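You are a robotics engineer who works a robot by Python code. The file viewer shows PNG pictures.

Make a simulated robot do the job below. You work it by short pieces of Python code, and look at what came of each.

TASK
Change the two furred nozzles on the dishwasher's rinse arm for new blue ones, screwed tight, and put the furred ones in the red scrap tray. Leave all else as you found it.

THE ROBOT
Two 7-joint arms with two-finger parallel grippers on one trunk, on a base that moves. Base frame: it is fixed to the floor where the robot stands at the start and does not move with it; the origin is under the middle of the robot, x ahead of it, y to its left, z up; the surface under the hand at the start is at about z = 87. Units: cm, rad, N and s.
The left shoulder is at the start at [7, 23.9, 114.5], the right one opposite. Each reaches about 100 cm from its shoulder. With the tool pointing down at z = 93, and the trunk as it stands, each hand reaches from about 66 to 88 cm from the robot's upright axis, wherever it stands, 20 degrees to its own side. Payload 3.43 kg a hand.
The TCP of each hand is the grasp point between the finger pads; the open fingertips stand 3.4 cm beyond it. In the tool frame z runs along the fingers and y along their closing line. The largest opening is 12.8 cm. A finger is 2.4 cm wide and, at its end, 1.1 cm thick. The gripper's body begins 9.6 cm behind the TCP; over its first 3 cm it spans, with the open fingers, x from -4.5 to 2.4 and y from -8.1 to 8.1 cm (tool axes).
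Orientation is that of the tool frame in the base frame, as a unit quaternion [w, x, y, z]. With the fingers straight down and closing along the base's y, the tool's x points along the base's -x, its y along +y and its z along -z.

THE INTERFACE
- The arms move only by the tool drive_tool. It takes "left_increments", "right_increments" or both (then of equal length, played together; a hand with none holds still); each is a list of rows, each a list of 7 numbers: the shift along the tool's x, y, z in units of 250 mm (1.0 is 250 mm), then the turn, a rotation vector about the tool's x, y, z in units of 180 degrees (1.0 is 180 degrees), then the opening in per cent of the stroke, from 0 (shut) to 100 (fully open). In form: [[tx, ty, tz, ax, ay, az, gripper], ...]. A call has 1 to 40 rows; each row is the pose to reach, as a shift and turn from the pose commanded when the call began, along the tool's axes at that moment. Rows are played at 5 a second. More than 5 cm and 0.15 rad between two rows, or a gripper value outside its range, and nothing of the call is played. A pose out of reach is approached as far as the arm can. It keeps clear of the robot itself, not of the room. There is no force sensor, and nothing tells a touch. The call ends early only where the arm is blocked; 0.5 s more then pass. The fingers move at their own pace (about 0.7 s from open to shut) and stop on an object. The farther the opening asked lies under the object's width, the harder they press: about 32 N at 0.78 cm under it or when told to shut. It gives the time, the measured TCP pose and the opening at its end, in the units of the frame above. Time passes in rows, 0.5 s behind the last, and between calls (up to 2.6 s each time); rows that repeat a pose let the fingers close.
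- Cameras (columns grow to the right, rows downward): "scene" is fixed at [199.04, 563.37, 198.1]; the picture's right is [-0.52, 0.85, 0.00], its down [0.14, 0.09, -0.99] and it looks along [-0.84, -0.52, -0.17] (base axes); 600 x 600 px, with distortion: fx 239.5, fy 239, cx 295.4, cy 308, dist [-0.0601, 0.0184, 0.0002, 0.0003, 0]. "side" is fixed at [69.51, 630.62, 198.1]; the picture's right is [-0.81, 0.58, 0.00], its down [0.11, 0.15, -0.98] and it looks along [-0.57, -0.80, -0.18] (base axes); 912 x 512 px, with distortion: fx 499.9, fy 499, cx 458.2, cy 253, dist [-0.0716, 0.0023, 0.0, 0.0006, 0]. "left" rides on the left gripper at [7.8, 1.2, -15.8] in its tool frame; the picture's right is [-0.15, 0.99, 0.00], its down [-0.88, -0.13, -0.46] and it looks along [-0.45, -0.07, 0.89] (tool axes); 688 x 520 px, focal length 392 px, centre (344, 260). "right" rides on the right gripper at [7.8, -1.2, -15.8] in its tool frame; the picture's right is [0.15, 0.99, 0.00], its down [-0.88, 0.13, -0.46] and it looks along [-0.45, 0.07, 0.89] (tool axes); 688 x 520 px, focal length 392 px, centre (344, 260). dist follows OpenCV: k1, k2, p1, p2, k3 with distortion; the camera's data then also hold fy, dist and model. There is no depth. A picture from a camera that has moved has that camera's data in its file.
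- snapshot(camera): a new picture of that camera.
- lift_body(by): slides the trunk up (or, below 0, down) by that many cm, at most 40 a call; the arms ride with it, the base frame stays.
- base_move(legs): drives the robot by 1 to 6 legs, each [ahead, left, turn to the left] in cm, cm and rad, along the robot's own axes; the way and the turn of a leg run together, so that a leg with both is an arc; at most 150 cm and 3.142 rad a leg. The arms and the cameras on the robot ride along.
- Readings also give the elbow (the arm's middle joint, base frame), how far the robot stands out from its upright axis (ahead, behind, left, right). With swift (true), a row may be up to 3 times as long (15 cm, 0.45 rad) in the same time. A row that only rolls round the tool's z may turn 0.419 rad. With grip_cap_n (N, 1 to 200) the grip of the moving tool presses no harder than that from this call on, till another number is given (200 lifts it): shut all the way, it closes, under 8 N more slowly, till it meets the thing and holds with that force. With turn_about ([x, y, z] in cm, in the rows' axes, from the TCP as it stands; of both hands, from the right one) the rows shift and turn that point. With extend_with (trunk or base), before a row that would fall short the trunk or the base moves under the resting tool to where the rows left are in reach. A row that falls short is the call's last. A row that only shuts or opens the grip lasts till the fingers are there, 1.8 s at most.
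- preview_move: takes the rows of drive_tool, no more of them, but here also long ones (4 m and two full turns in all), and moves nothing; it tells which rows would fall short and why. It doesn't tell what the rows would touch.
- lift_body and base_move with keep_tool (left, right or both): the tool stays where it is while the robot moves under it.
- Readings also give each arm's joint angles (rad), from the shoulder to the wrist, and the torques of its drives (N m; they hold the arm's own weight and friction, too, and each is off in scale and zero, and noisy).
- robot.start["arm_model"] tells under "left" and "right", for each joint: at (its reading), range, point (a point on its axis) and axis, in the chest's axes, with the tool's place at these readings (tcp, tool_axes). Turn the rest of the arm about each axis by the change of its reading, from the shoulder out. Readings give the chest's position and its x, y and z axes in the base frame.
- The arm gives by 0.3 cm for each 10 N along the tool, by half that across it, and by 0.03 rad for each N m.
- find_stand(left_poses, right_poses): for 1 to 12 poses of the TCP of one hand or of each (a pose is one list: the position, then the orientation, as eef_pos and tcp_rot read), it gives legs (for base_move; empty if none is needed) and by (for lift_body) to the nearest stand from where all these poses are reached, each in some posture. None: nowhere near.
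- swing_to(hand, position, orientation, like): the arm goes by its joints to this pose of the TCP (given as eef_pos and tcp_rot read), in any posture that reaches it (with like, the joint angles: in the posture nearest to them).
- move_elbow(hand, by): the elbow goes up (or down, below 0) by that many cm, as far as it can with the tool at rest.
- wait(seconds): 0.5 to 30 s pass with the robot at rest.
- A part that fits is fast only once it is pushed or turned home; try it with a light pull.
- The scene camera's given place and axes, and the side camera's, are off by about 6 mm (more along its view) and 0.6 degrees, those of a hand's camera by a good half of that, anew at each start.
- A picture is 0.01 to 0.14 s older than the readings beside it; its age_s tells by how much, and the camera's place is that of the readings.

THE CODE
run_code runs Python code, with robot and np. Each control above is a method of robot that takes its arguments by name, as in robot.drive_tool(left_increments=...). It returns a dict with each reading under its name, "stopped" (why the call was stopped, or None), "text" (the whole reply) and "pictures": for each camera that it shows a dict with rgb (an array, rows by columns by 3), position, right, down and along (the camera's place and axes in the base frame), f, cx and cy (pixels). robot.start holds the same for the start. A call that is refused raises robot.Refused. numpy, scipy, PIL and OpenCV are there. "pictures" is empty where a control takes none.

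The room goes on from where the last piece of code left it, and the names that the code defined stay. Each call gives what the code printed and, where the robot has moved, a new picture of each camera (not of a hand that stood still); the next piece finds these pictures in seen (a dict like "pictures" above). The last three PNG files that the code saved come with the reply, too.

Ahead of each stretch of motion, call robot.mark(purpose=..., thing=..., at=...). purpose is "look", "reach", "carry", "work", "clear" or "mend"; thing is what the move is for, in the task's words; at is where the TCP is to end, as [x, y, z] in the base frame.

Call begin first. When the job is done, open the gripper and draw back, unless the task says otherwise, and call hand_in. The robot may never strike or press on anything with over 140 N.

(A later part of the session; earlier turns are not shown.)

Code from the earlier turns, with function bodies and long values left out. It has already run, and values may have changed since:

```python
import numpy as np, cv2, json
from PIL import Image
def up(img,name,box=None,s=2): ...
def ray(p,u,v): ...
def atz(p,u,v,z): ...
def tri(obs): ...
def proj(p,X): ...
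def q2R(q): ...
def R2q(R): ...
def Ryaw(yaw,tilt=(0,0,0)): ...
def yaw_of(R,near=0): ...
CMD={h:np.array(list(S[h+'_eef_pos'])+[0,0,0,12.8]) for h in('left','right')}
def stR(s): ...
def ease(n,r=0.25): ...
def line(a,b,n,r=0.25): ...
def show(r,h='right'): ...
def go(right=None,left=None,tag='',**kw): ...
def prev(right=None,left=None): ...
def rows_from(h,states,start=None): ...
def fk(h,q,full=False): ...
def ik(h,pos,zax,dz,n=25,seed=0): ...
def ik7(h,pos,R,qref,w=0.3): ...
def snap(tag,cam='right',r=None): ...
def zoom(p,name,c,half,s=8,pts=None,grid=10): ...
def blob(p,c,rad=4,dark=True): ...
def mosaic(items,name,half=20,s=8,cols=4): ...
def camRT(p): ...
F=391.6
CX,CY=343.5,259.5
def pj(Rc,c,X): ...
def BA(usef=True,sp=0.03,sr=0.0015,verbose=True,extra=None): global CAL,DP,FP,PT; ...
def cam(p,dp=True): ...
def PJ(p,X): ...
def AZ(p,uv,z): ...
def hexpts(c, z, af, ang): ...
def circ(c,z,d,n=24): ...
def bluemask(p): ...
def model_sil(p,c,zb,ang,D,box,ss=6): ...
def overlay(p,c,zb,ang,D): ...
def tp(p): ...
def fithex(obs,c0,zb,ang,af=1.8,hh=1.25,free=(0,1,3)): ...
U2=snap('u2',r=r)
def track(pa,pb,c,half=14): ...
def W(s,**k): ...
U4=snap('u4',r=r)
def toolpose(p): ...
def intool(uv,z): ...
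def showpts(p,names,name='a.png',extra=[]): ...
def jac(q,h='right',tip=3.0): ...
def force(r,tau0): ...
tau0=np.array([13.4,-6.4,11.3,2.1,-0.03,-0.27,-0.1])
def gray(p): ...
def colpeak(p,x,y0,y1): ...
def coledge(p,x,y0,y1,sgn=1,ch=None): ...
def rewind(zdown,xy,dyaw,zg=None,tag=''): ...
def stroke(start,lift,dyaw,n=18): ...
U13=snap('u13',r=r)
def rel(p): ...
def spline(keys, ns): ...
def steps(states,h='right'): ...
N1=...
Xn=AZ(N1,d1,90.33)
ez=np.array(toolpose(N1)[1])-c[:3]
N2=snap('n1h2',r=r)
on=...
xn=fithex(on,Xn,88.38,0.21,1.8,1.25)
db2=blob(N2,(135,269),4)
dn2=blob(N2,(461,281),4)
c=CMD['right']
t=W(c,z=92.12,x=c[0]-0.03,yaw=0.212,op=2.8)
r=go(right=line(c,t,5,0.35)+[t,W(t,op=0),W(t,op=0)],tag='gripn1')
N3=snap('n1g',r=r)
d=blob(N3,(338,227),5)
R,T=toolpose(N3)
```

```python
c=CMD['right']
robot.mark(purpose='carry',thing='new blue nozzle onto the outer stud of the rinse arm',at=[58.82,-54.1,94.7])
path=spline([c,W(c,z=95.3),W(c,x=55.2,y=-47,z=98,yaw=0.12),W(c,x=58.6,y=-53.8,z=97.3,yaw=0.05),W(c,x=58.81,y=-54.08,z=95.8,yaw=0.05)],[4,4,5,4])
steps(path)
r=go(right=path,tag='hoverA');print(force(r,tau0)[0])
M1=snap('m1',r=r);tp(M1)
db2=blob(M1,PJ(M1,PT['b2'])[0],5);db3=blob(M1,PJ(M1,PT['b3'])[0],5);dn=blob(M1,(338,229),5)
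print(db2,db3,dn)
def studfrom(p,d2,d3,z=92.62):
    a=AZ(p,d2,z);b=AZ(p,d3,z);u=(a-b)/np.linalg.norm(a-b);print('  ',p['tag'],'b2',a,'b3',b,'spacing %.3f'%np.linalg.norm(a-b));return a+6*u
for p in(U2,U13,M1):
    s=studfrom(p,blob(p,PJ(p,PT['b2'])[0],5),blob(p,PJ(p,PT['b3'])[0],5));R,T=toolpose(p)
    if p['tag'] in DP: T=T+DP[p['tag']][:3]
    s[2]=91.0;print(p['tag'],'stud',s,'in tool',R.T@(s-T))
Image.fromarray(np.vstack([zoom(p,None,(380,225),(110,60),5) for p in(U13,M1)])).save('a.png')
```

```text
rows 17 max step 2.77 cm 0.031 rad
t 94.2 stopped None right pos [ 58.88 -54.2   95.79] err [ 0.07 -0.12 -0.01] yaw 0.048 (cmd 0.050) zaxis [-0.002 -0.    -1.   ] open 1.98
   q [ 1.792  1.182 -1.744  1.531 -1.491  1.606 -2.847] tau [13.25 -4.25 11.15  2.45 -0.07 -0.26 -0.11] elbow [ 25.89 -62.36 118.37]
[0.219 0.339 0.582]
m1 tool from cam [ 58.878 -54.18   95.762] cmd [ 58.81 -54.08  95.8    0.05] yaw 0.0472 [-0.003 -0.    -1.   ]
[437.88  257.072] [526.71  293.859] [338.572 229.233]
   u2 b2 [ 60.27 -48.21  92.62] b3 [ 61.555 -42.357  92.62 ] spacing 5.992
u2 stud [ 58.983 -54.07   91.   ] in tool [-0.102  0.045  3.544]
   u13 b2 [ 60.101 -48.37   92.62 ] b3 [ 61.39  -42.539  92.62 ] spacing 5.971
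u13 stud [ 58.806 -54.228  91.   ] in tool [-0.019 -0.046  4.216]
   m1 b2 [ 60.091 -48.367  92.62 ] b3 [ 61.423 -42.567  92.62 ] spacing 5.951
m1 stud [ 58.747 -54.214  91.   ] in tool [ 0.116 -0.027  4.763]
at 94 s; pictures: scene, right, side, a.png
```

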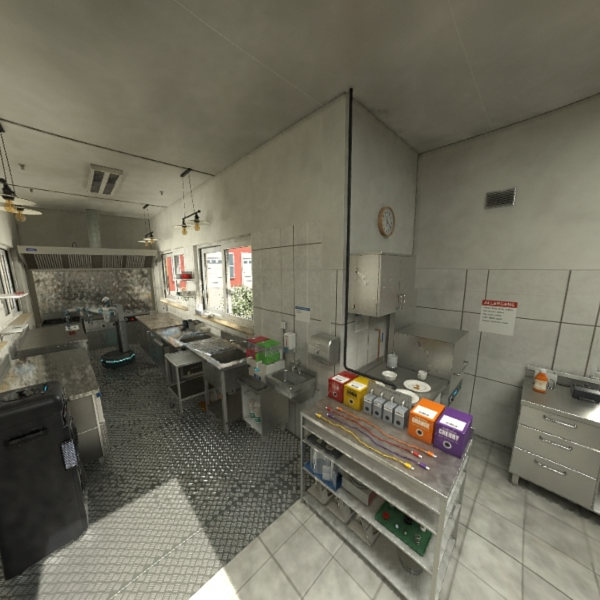

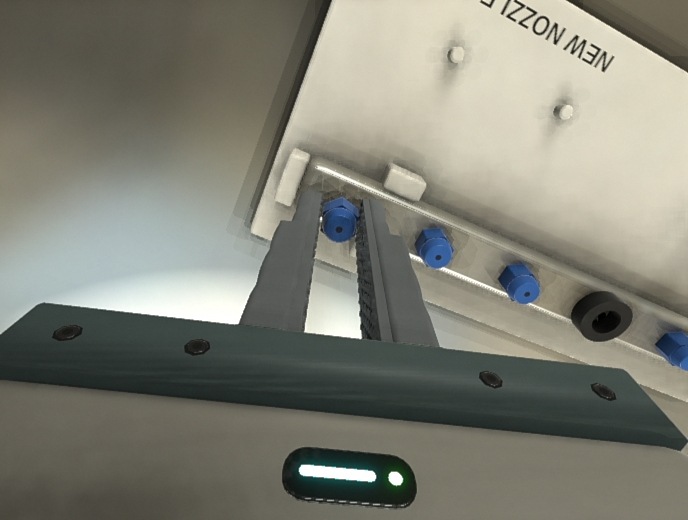

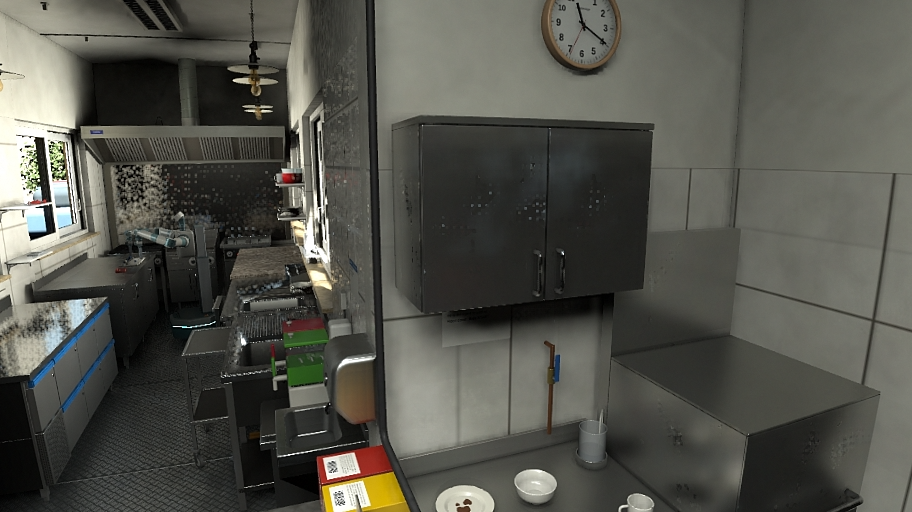

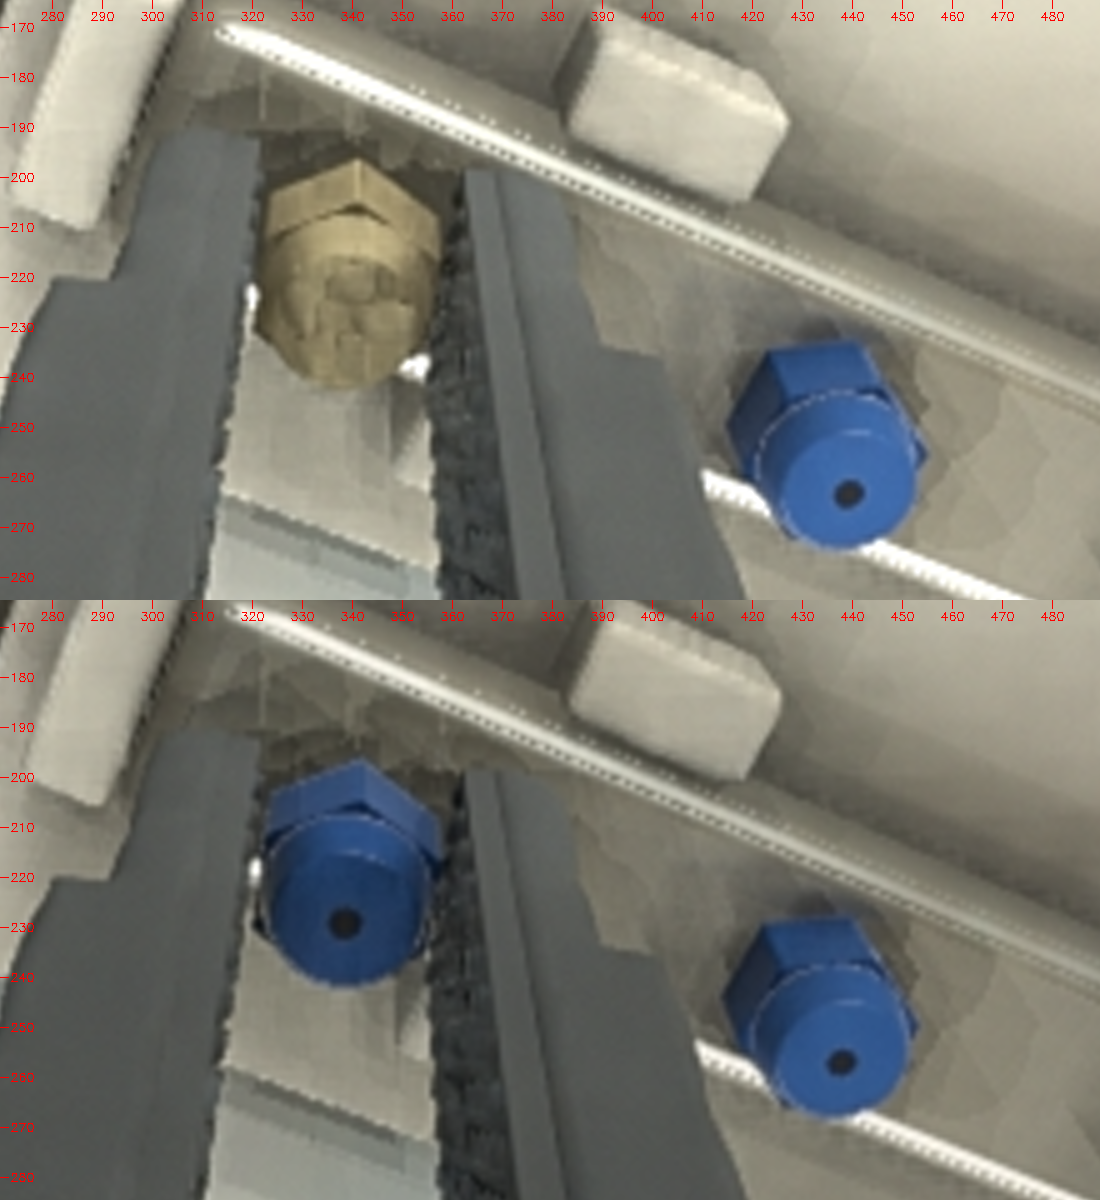

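```python
c=CMD['right'];t1=W(c,x=58.71,z=95.5);t=W(t1,z=94.6)
r=go(right=[t1]+line(t1,t,5,0.2),tag='seatA');print(force(r,tau0)[0])
M2=snap('m2',r=r);tp(M2)
def chk(p):
    s=studfrom(p,blob(p,PJ(p,PT['b2'])[0],5),blob(p,PJ(p,PT['b3'])[0],5));R,T=toolpose(p);s[2]=91.0
    print(p['tag'],'stud',s,'in tool',R.T@(s-T),'dot',blob(p,(338,229),5),'b2',blob(p,PJ(p,PT['b2'])[0],5))
chk(M2)
Image.fromarray(np.vstack([zoom(p,None,(380,225),(110,60),5) for p in(U2,M2)])).save('a.png')
```

```text
t 95.7 stopped None right pos [ 58.85 -54.13  94.77] err [ 0.14 -0.05  0.17] yaw 0.048 (cmd 0.050) zaxis [-0.002  0.002 -1.   ] open 1.98
   q [ 1.772  1.189 -1.745  1.538 -1.496  1.583 -2.845] tau [11.34 -4.4   9.41  2.38 -0.14 -0.08 -0.16] elbow [ 25.99 -62.5  117.8 ]
[0.674 0.73  4.196]
m2 tool from cam [ 58.815 -54.131  94.67 ] cmd [ 58.71 -54.08  94.6    0.05] yaw 0.0467 [-0.003  0.002 -1.   ]
   m2 b2 [ 60.161 -48.318  92.62 ] b3 [ 61.5   -42.495  92.62 ] spacing 5.975
m2 stud [ 58.815 -54.166  91.   ] in tool [-0.01  -0.041  3.67 ] dot [338.537 229.249] b2 [441.425 268.332]
at 96 s; pictures: scene, right, side, a.png
```

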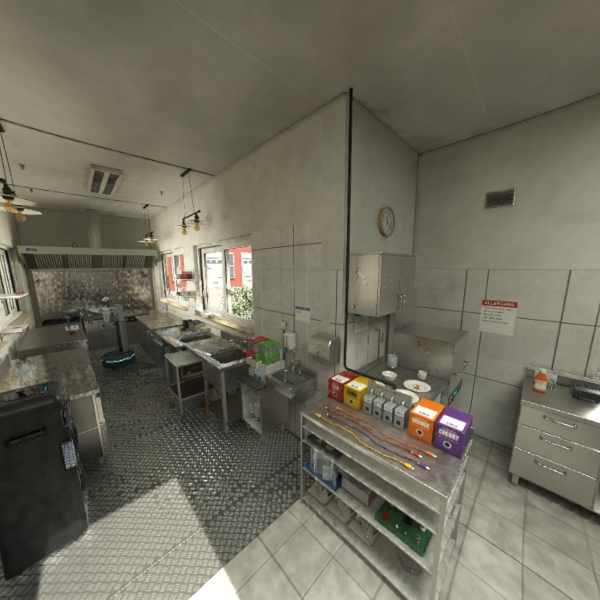

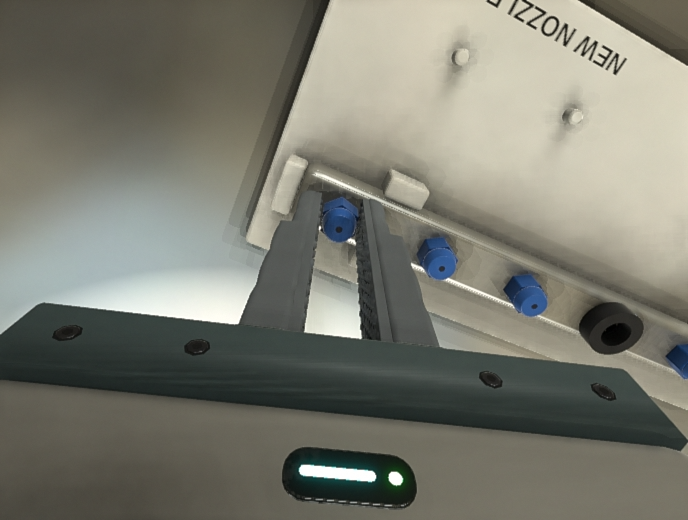

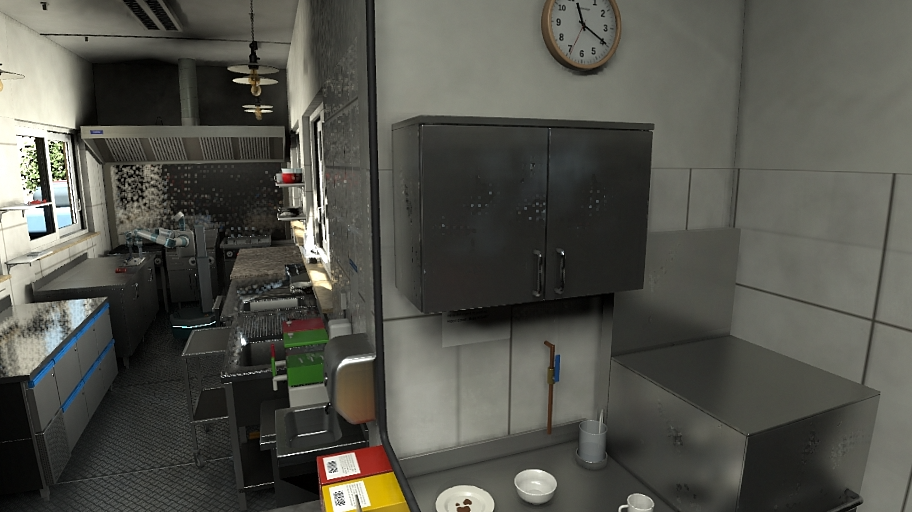

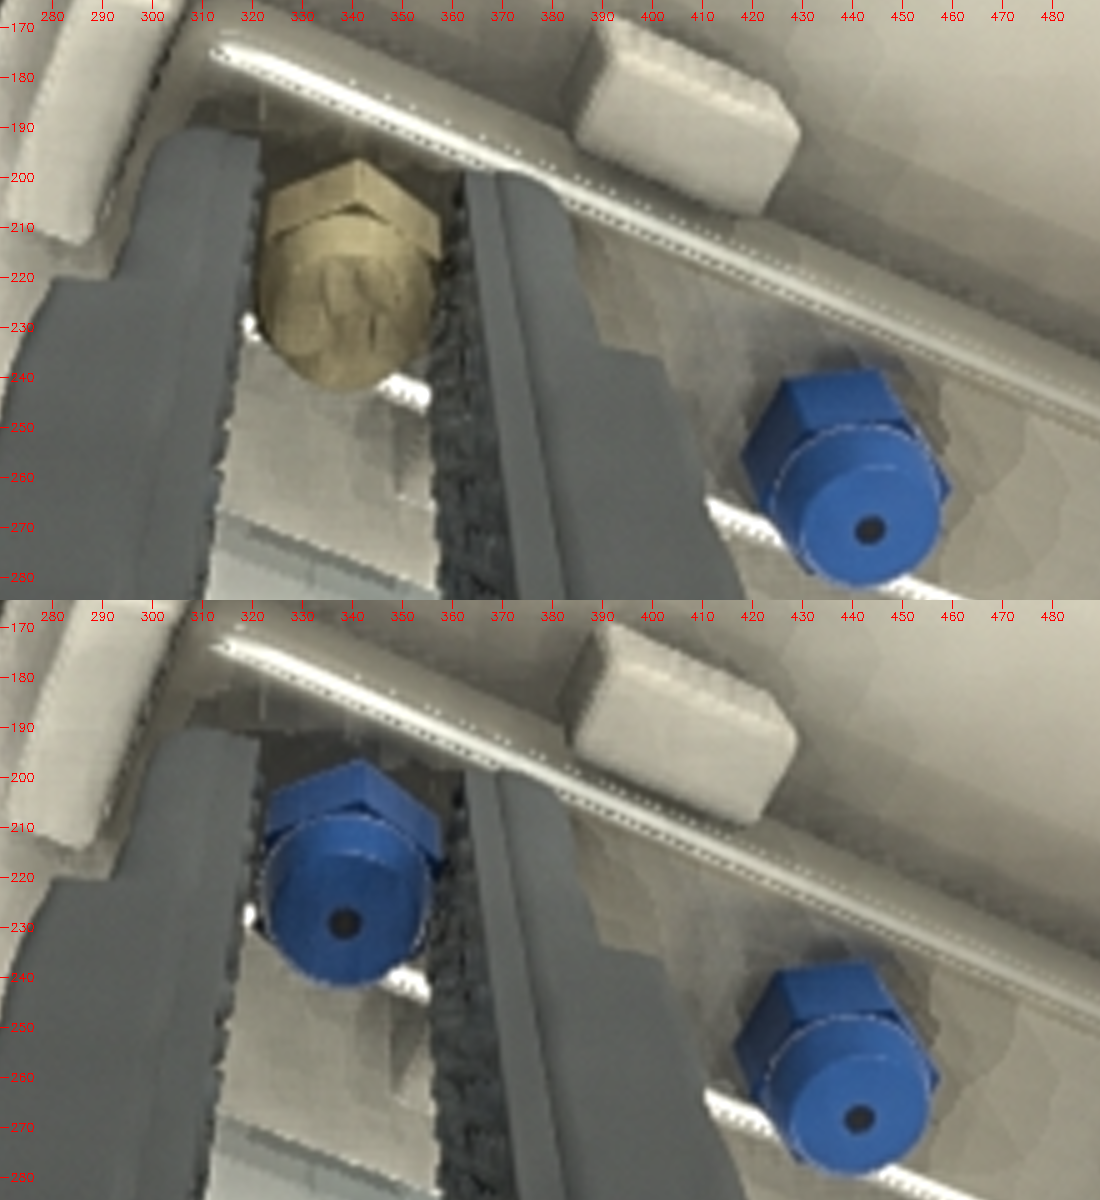

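```python
robot.mark(purpose='work',thing='new blue nozzle: screw it onto the outer stud',at=[58.8,-54.1,94.4])
c=CMD['right'];s0=W(c,x=58.77,y=-54.09,z=94.5);s1=W(s0,yaw=c[3]-5.236)
r=go(right=[s0]+line(s0,s1,24,0.2),tag='sA1');print(force(r,tau0)[0])
M3=snap('m3',r=r);tp(M3);print(blob(M3,(338,229),5),blob(M3,(349,321),5),'U4 b2',blob(U4,(349,321),5))
Image.fromarray(np.hstack([zoom(p,None,(345,235),(45,105),5) for p in(U4,M3)])).save('a.png')
```

```text
t 101.3 stopped None right pos [ 59.01 -54.01  94.65] err [0.24 0.08 0.15] yaw -5.187 (cmd -5.186) zaxis [-0.001 -0.003 -1.   ] open 1.98
   q [ 1.857  1.18  -1.874  1.543 -1.464  1.534  2.388] tau [12.24 -5.5   9.7   3.11  0.48 -0.06 -0.06] elbow [ 26.01 -62.48 119.42]
[ 1.505 -1.457  2.625]
m3 tool from cam [ 58.835 -54.058  94.573] cmd [ 58.77  -54.09   94.5    -5.186] yaw -5.1855 [-0.002 -0.003 -1.   ]
[338.424 229.16 ] [350.04  323.484] U4 b2 [349.587 320.984]
at 101 s; pictures: scene, right, side, a.png
```

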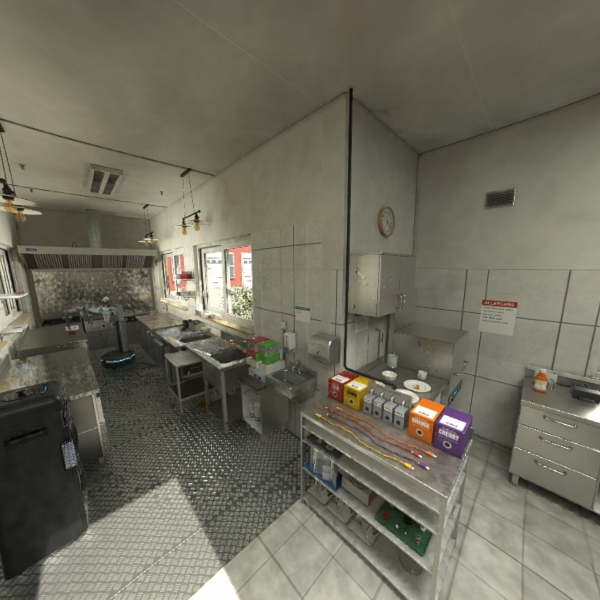

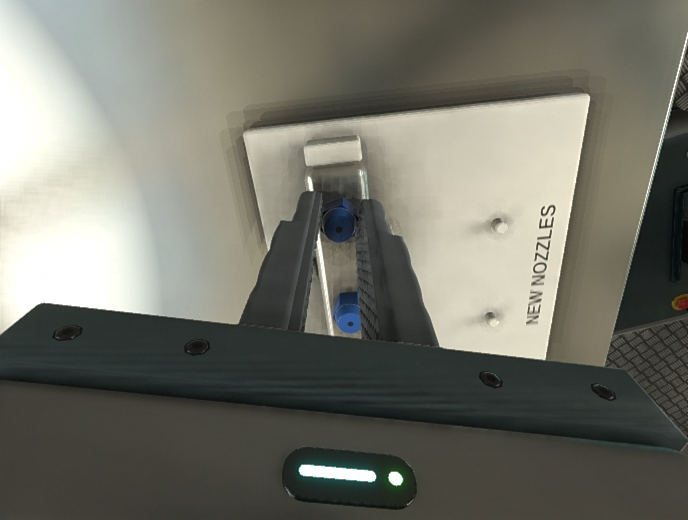

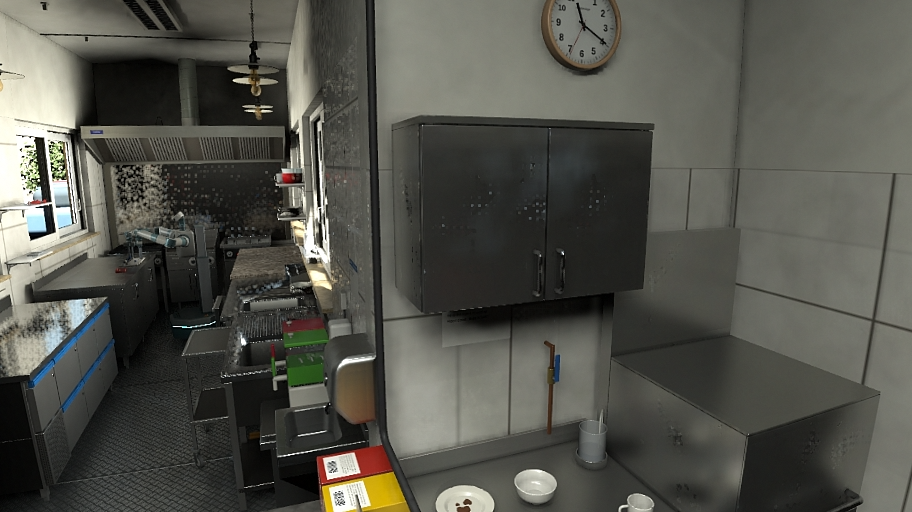

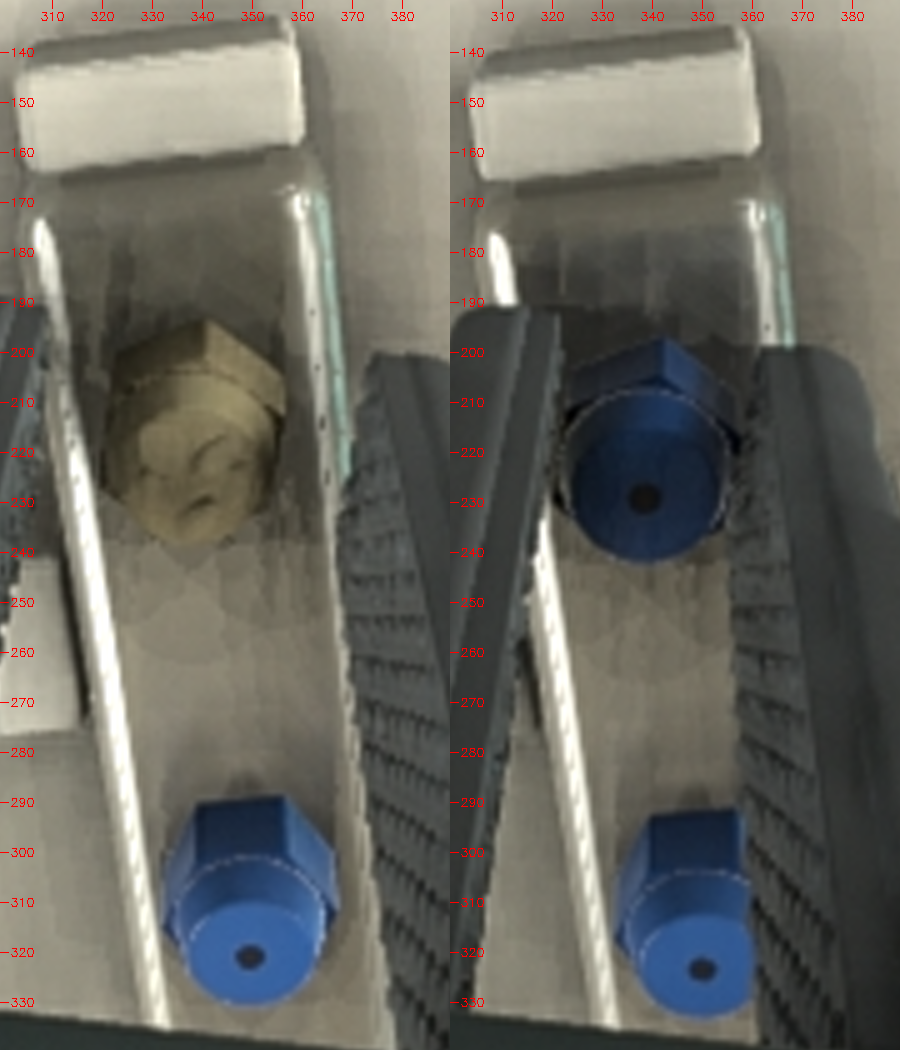

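```python
def back(xy,z,dyaw):
    c=CMD['right'];s1=W(c,op=3.3);s2=W(s1,x=xy[0],y=xy[1],z=z);s3=W(s2,yaw=s2[3]+dyaw)
    return [s1,s2]+line(s2,s3,16,0.17)
r=go(right=back((58.79,-54.1),94.55,5.236),tag='bA1');print(force(r,tau0)[0])
M4=snap('m4',r=r);chk(M4)
def relb(p):
    d=blob(p,(338,229),6);d2=blob(p,PJ(p,PT['b2'])[0],5);d3=blob(p,PJ(p,PT['b3'])[0],5)
    # heights: solve stud-axis height of the dot from the two neighbours' dots
    Rc,c=cam(p);ray_=lambda uv:Rc@np.array([(uv[0]-CX)/F,(uv[1]-CY)/F,1])
    a=ray_(d2)/-ray_(d2)[2];b=ray_(d3)/-ray_(d3)[2];h=6/np.linalg.norm(a-b);S_=h*(2*a-b);n=ray_(d)/-ray_(d)[2]
    hn=S_[:2]@n[:2]/(n[:2]@n[:2])
    ne=np.mean([colpeak(p,x,int(184+(x-340)*0.47)-14,int(184+(x-340)*0.47)+6) for x in range(328,352)])
    print(p['tag'],'dot',d,'above neighbours %.3f'%(h-hn),'resid',S_[:2]-hn*n[:2],'dot-edge %.2f'%(d[1]-ne))
relb(M2);relb(M4)
Image.fromarray(np.hstack([zoom(p,None,(338,210),(32,45),9) for p in(M2,M4)])).save('a.png')
```

```text
t 105.6 stopped None right pos [ 58.91 -54.13  94.52] err [ 0.12 -0.03 -0.03] yaw 0.054 (cmd 0.050) zaxis [-0.006  0.002 -1.   ] open 3.26
   q [ 1.787  1.183 -1.772  1.534 -1.489  1.574 -2.852] tau [12.86 -4.88 11.23  2.13  0.01 -0.11 -0.12] elbow [ 25.62 -62.35 118.05]
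[0.729 0.245 0.553]
   m4 b2 [ 60.087 -48.284  92.62 ] b3 [ 61.388 -42.474  92.62 ] spacing 5.954
m4 stud [ 58.775 -54.139  91.   ] in tool [ 0.083 -0.077  3.538] dot [338.337 227.554] b2 [441.758 267.975]
m2 dot [338.543 229.242] above neighbours 0.377 resid [ 0.002 -0.01 ] dot-edge 46.51
m4 dot [338.317 227.559] above neighbours 0.256 resid [ 0.    -0.002] dot-edge 45.72
at 106 s; pictures: scene, right, side, a.png
```

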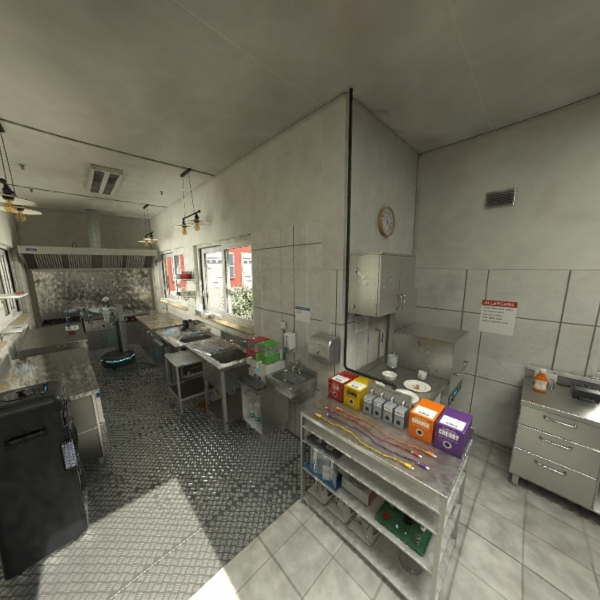

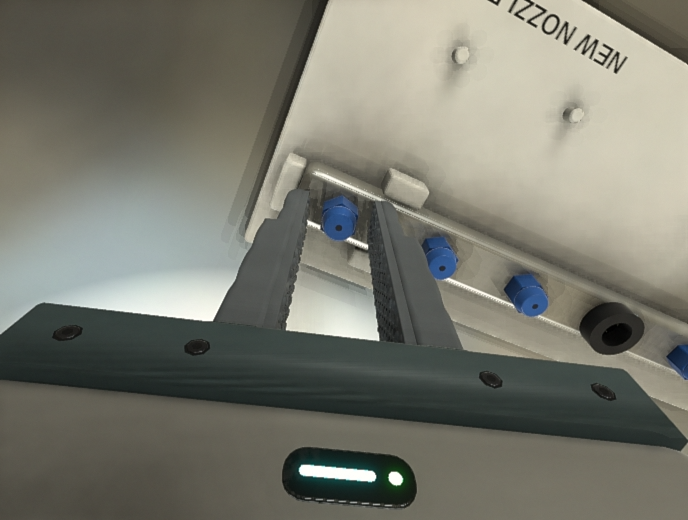

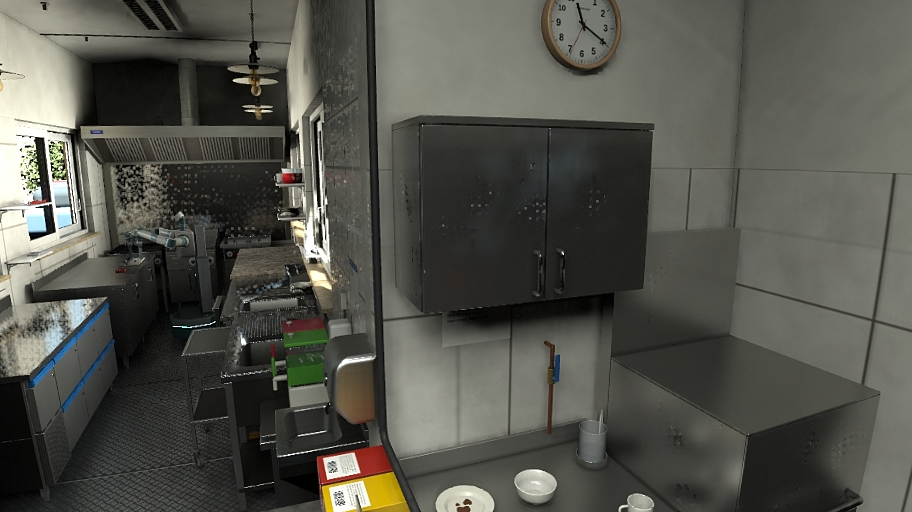

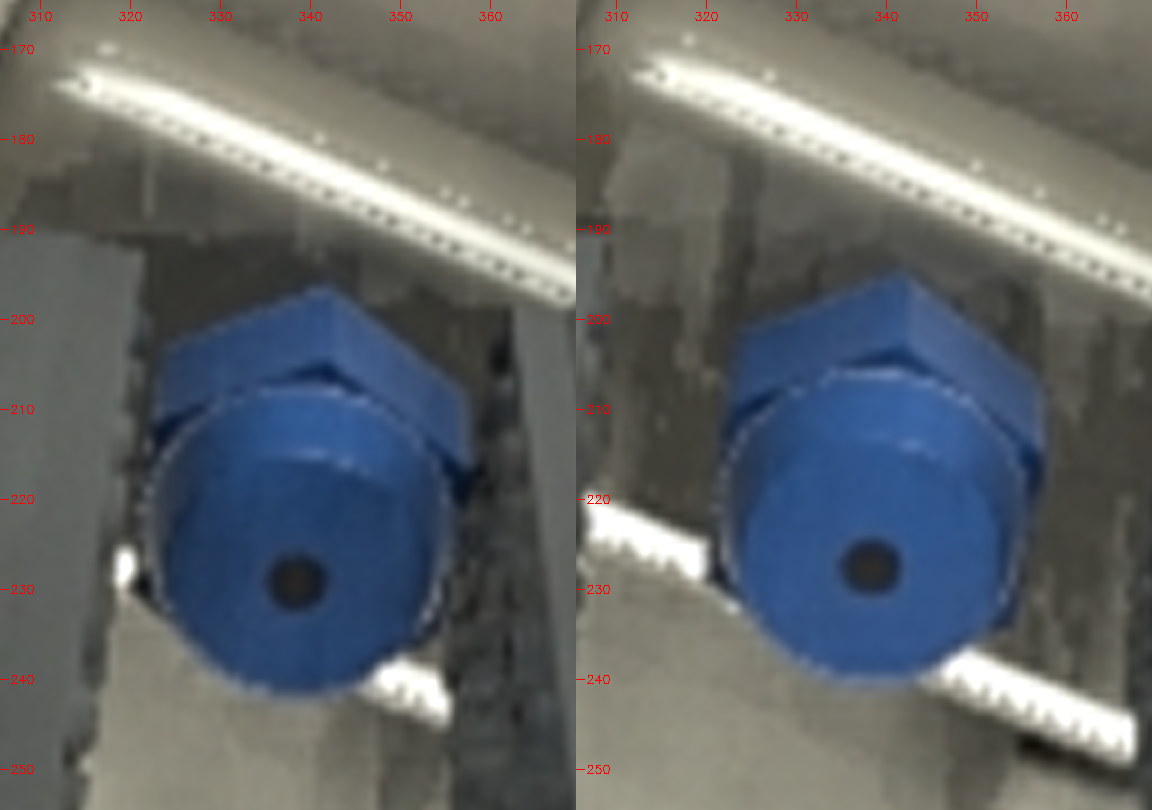

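```python
def screw(xy,zg,press,dyaw,n=20):
    c=CMD['right'];s0=W(c,x=xy[0],y=xy[1],z=zg,op=0);s1=W(s0,z=zg-press);s2=W(s1,yaw=s1[3]+dyaw)
    return [s0,s0,s1]+line(s1,s2,n,0.2)
r=go(right=screw((58.77,-54.1),94.52,0.15,-5.236),tag='sA2');print(force(r,tau0)[0])
M5=snap('m5',r=r)
if abs(r['right_joint torques'][6]+0.1)<0.15 and r['right_opening']<2.05:
    r=go(right=back((58.78,-54.1),94.5,5.236),tag='bA2');print(force(r,tau0)[0])
    M6=snap('m6',r=r);chk(M6);relb(M6)
    Image.fromarray(np.hstack([zoom(p,None,(338,210),(32,45),7) for p in(M4,M5,M6)])).save('a.png')
```

```text
t 110.8 stopped None right pos [ 58.89 -53.98  94.5 ] err [0.12 0.12 0.13] yaw -5.185 (cmd -5.186) zaxis [-0.002 -0.001 -1.   ] open 1.96
   q [ 1.859  1.178 -1.878  1.541 -1.461  1.534  2.386] tau [12.03 -4.57  9.99  1.99 -0.45  0.03 -0.03] elbow [ 25.59 -62.23 119.08]
[0.614 1.857 2.629]
t 115.1 stopped None right pos [ 58.77 -54.23  94.47] err [-0.01 -0.13 -0.03] yaw 0.052 (cmd 0.050) zaxis [-0.     0.006 -1.   ] open 3.26
   q [ 1.778  1.187 -1.765  1.538 -1.491  1.567 -2.852] tau [13.44 -4.13 11.29  2.75  0.02 -0.12 -0.12] elbow [ 25.74 -62.56 118.09]
[ 0.86   0.132 -0.086]
   m6 b2 [ 60.095 -48.336  92.62 ] b3 [ 61.413 -42.501  92.62 ] spacing 5.982
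m6 stud [ 58.773 -54.188  91.   ] in tool [ 0.047 -0.031  3.472] dot [338.696 228.072] b2 [442.579 269.289]
m6 dot [338.702 228.072] above neighbours 0.149 resid [ 0. -0.] dot-edge 45.51
at 115 s; pictures: scene, side, a.png
```

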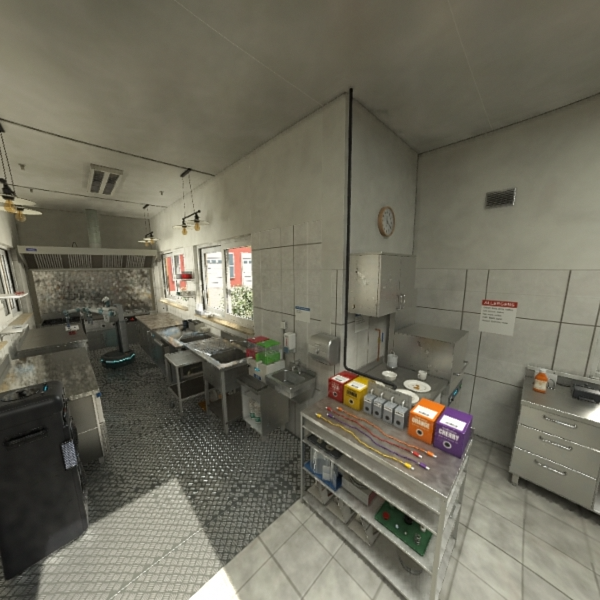

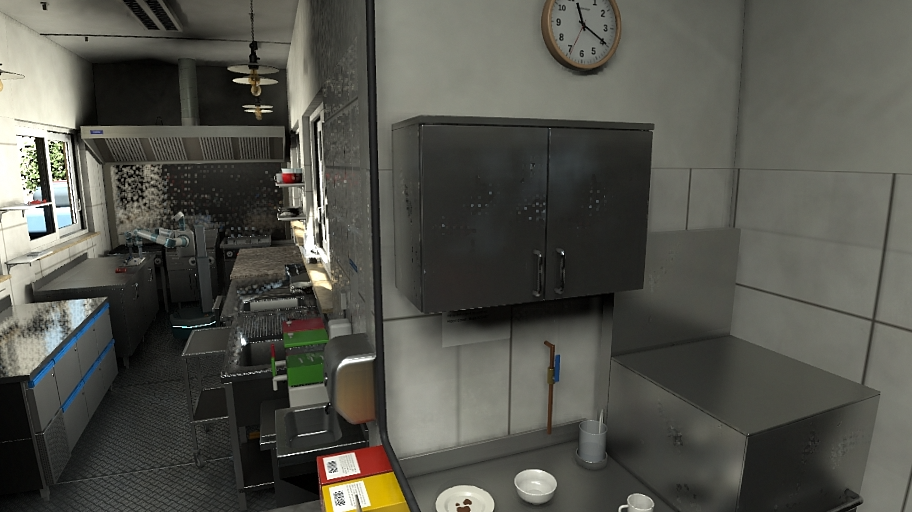

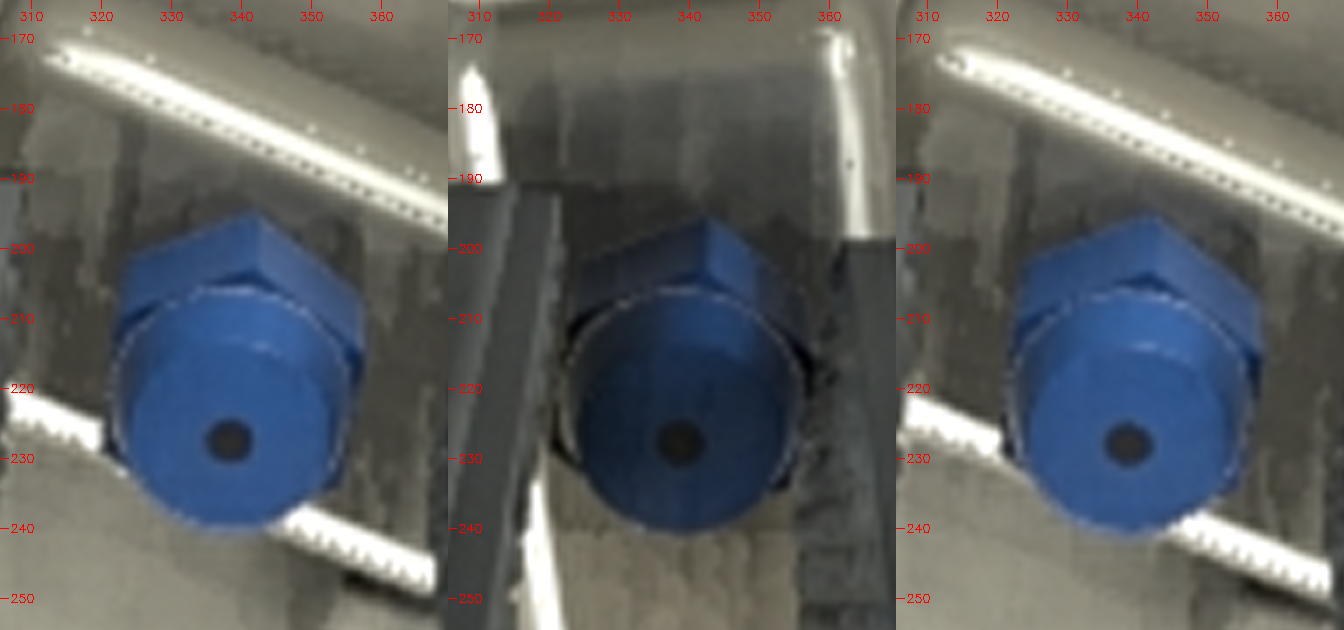

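```python
r=go(right=screw((58.78,-54.1),94.46,0.12,-5.236),tag='sA3');print(force(r,tau0)[0])
M7=snap('m7',r=r)
if abs(r['right_joint torques'][6]+0.1)<0.15 and r['right_opening']<2.05:
    r=go(right=back((58.78,-54.1),94.48,5.236),tag='bA3');print(force(r,tau0)[0])
    M8=snap('m8',r=r);chk(M8);relb(M8)
    Image.fromarray(np.hstack([zoom(p,None,(338,210),(32,45),7) for p in(M6,M7,M8)])).save('a.png')
```

```text
t 120.3 stopped None right pos [ 58.92 -54.17  94.3 ] err [ 0.14 -0.07 -0.04] yaw -5.183 (cmd -5.186) zaxis [ 0.001  0.005 -1.   ] open 1.97
   q [ 1.861  1.182 -1.88   1.539 -1.459  1.529  2.382] tau [12.67 -3.84 10.15  0.5  -0.62  0.49 -0.06] elbow [ 25.37 -62.16 119.04]
[1.926 3.401 0.456]
t 124.5 stopped None right pos [ 58.72 -54.05  94.4 ] err [-0.06  0.05 -0.08] yaw 0.050 (cmd 0.050) zaxis [ 0.002  0.    -1.   ] open 3.28
   q [ 1.796  1.19  -1.775  1.548 -1.491  1.574 -2.843] tau [13.13 -4.51 11.1   2.41 -0.08 -0.29 -0.17] elbow [ 25.54 -62.47 117.54]
[0.068 0.305 0.815]
   m8 b2 [ 60.025 -48.354  92.62 ] b3 [ 61.279 -42.55   92.62 ] spacing 5.938
m8 stud [ 58.759 -54.219  91.   ] in tool [-0.06  -0.164  3.393] dot [336.126 229.889] b2 [440.538 270.666]
m8 dot [336.114 229.893] above neighbours 0.052 resid [-0.002  0.013] dot-edge 43.70
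at 125 s; pictures: scene, side, a.png
```

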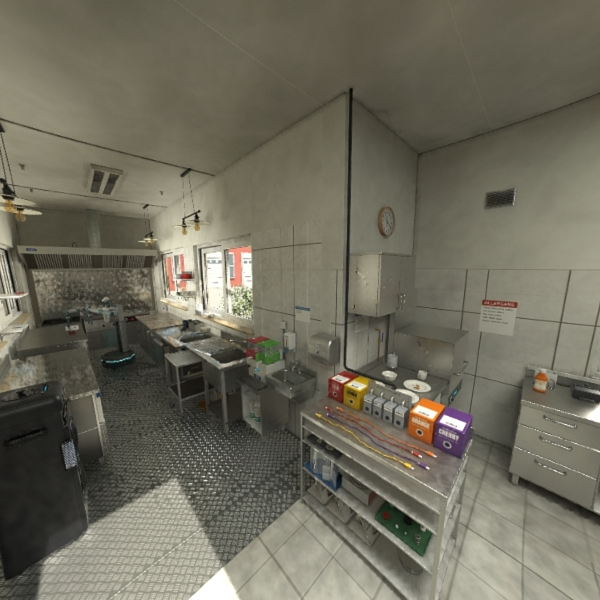

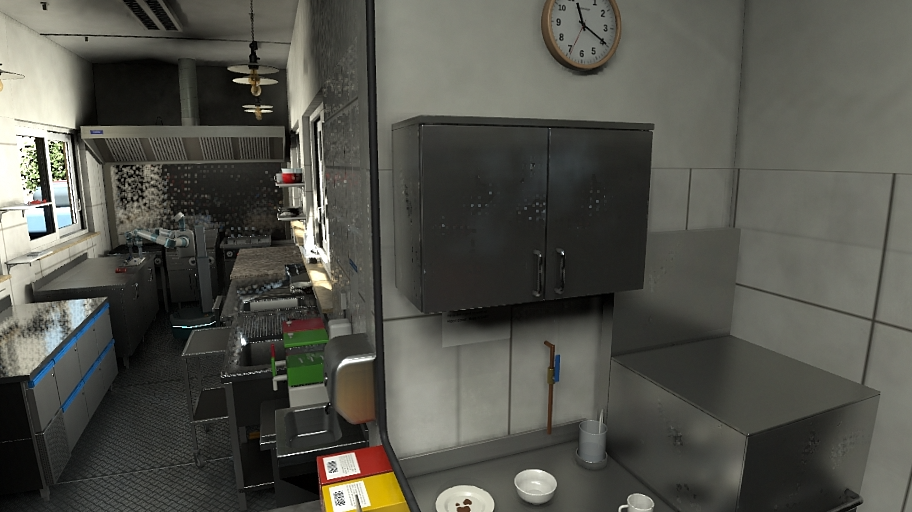

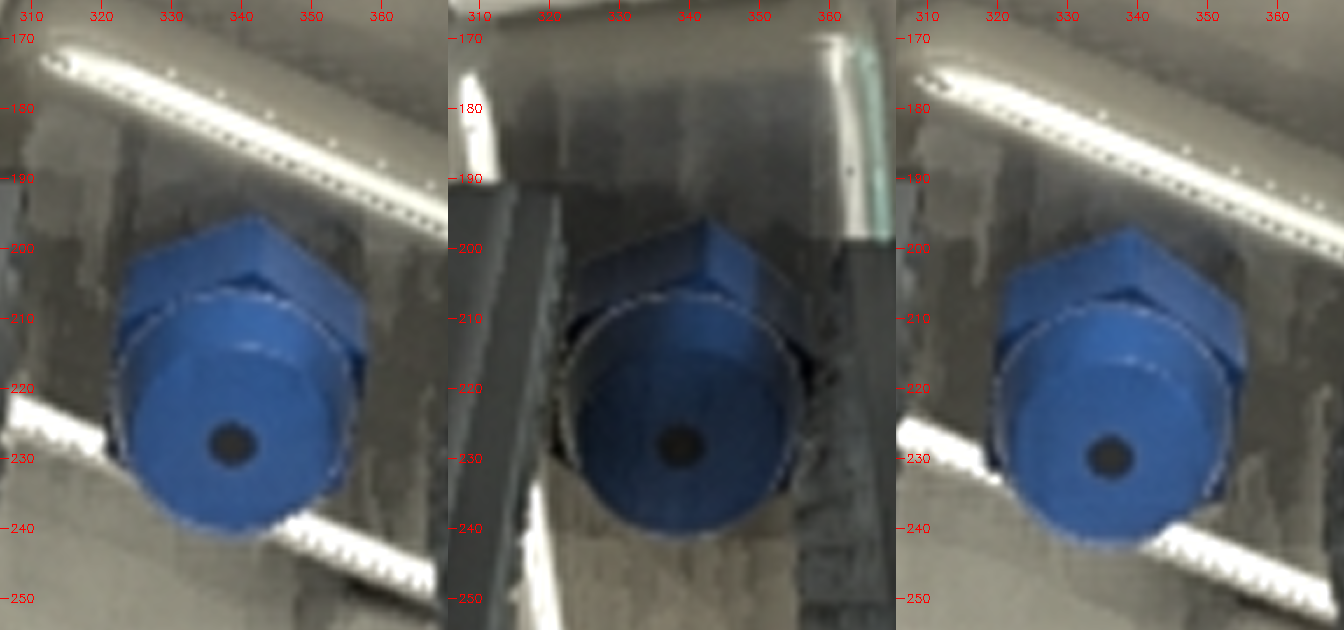

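```python
def hexang(p):
    # angle of the blue hex in the tool frame, from the two near foot edges
    im=np.asarray(p['rgb']).astype(float);g=im[...,2]-im[...,0]
    def edge(x):
        c=g[188:214,x];hi=np.median(c[-6:]);lo=np.median(c[:3]);k=np.argmax(c>lo+0.45*(np.percentile(c,60)-lo));
        th=lo+0.45*(np.percentile(c,60)-lo);return 188+k-1+(th-c[k-1])/(c[k]-c[k-1]+1e-6)
    xs=np.arange(326,356);ys=np.array([edge(x) for x in xs]);return xs[np.argmin(ys)],ys.min()
r=go(right=screw((58.81,-54.12),94.44,0.05,-1.9,n=10),tag='sA4');print(force(r,tau0)[0])
TA=[snap('ta0',r=r)];curve=[(CMD['right'][3],r['right_joint torques'][6],r['right_opening'])]
for i in range(16):
    if curve[-1][1]>0.1 or curve[-1][2]>2.04 or r['stopped']: break
    c=CMD['right'];r=robot.drive_tool(right_increments=rows_from('right',[W(c,yaw=c[3]-0.15)]));CMD['right']=W(c,yaw=c[3]-0.15)
    TA.append(snap('ta%d'%(i+1),r=r));curve.append((CMD['right'][3],r['right_joint torques'][6],r['right_opening']))
    print('yaw %.2f lag %.3f tau7 %.2f open %.2f'%(curve[-1][0],yaw_of(q2R(r['right_tcp_rot']),c[3])-CMD['right'][3],curve[-1][1],curve[-1][2]),hexang(TA[-1]))
show(r);print(force(r,tau0)[0])
Image.fromarray(np.hstack([zoom(p,None,(338,215),(32,40),7) for p in(TA[0],TA[max(-len(TA),-2)],TA[-1])])).save('a.png')
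```

```text
t 127.9 stopped None right pos [ 58.91 -54.14  94.43] err [ 0.1  -0.02  0.04] yaw -1.852 (cmd -1.850) zaxis [-0.003 -0.002 -1.   ] open 1.97
   q [ 1.82   1.18  -1.82   1.532 -1.475  1.559 -0.946] tau [14.23 -4.29 11.08  1.79 -0.64 -0.53 -0.11] elbow [ 25.82 -62.39 118.27]
[-1.457  1.965  0.056]
yaw -2.00 lag 0.003 tau7 -0.04 open 1.97 (np.int64(354), np.float64(188.00500005025))
yaw -2.15 lag -0.002 tau7 -0.09 open 1.97 (np.int64(355), np.float64(188.8999991000009))
yaw -2.30 lag 0.001 tau7 -0.04 open 1.97 (np.int64(352), np.float64(191.7999992000008))
yaw -2.45 lag -0.000 tau7 -0.12 open 1.97 (np.int64(351), np.float64(191.69999965000017))
yaw -2.60 lag -0.001 tau7 -0.13 open 1.97 (np.int64(352), np.float64(193.77499961250018))
yaw -2.75 lag 0.005 tau7 0.04 open 1.97 (np.int64(351), np.float64(194.81666639444452))
yaw -2.90 lag 0.001 tau7 0.01 open 1.97 (np.int64(353), np.float64(191.92499984583336))
yaw -3.05 lag 0.004 tau7 0.00 open 1.97 (np.int64(351), np.float64(190.91499990850002))
yaw -3.20 lag 0.008 tau7 0.03 open 1.97 (np.int64(354), np.float64(189.8999999))
yaw -3.35 lag 0.006 tau7 -0.09 open 1.93 (np.int64(337), np.float64(194.532499973375))
yaw -3.50 lag 0.002 tau7 -0.06 open 1.83 (np.int64(335), np.float64(194.4184210306094))
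yaw -3.65 lag 0.013 tau7 0.14 open 1.73 (np.int64(355), np.float64(190.57499971250013))
t 136.5 stopped None right pos [ 58.79 -54.15  94.37] err [-0.02 -0.03 -0.02] yaw -3.637 (cmd -3.650) zaxis [-0.005  0.005 -1.   ] open 1.73
   q [ 1.826  1.185 -1.831  1.543 -1.473  1.552  0.84 ] tau [14.16 -5.07 12.42  1.12 -0.21 -0.3   0.14] elbow [ 25.65 -62.45 118.63]
[-0.294  0.979 -1.902]
at 136 s; pictures: scene, right, side, a.png
```

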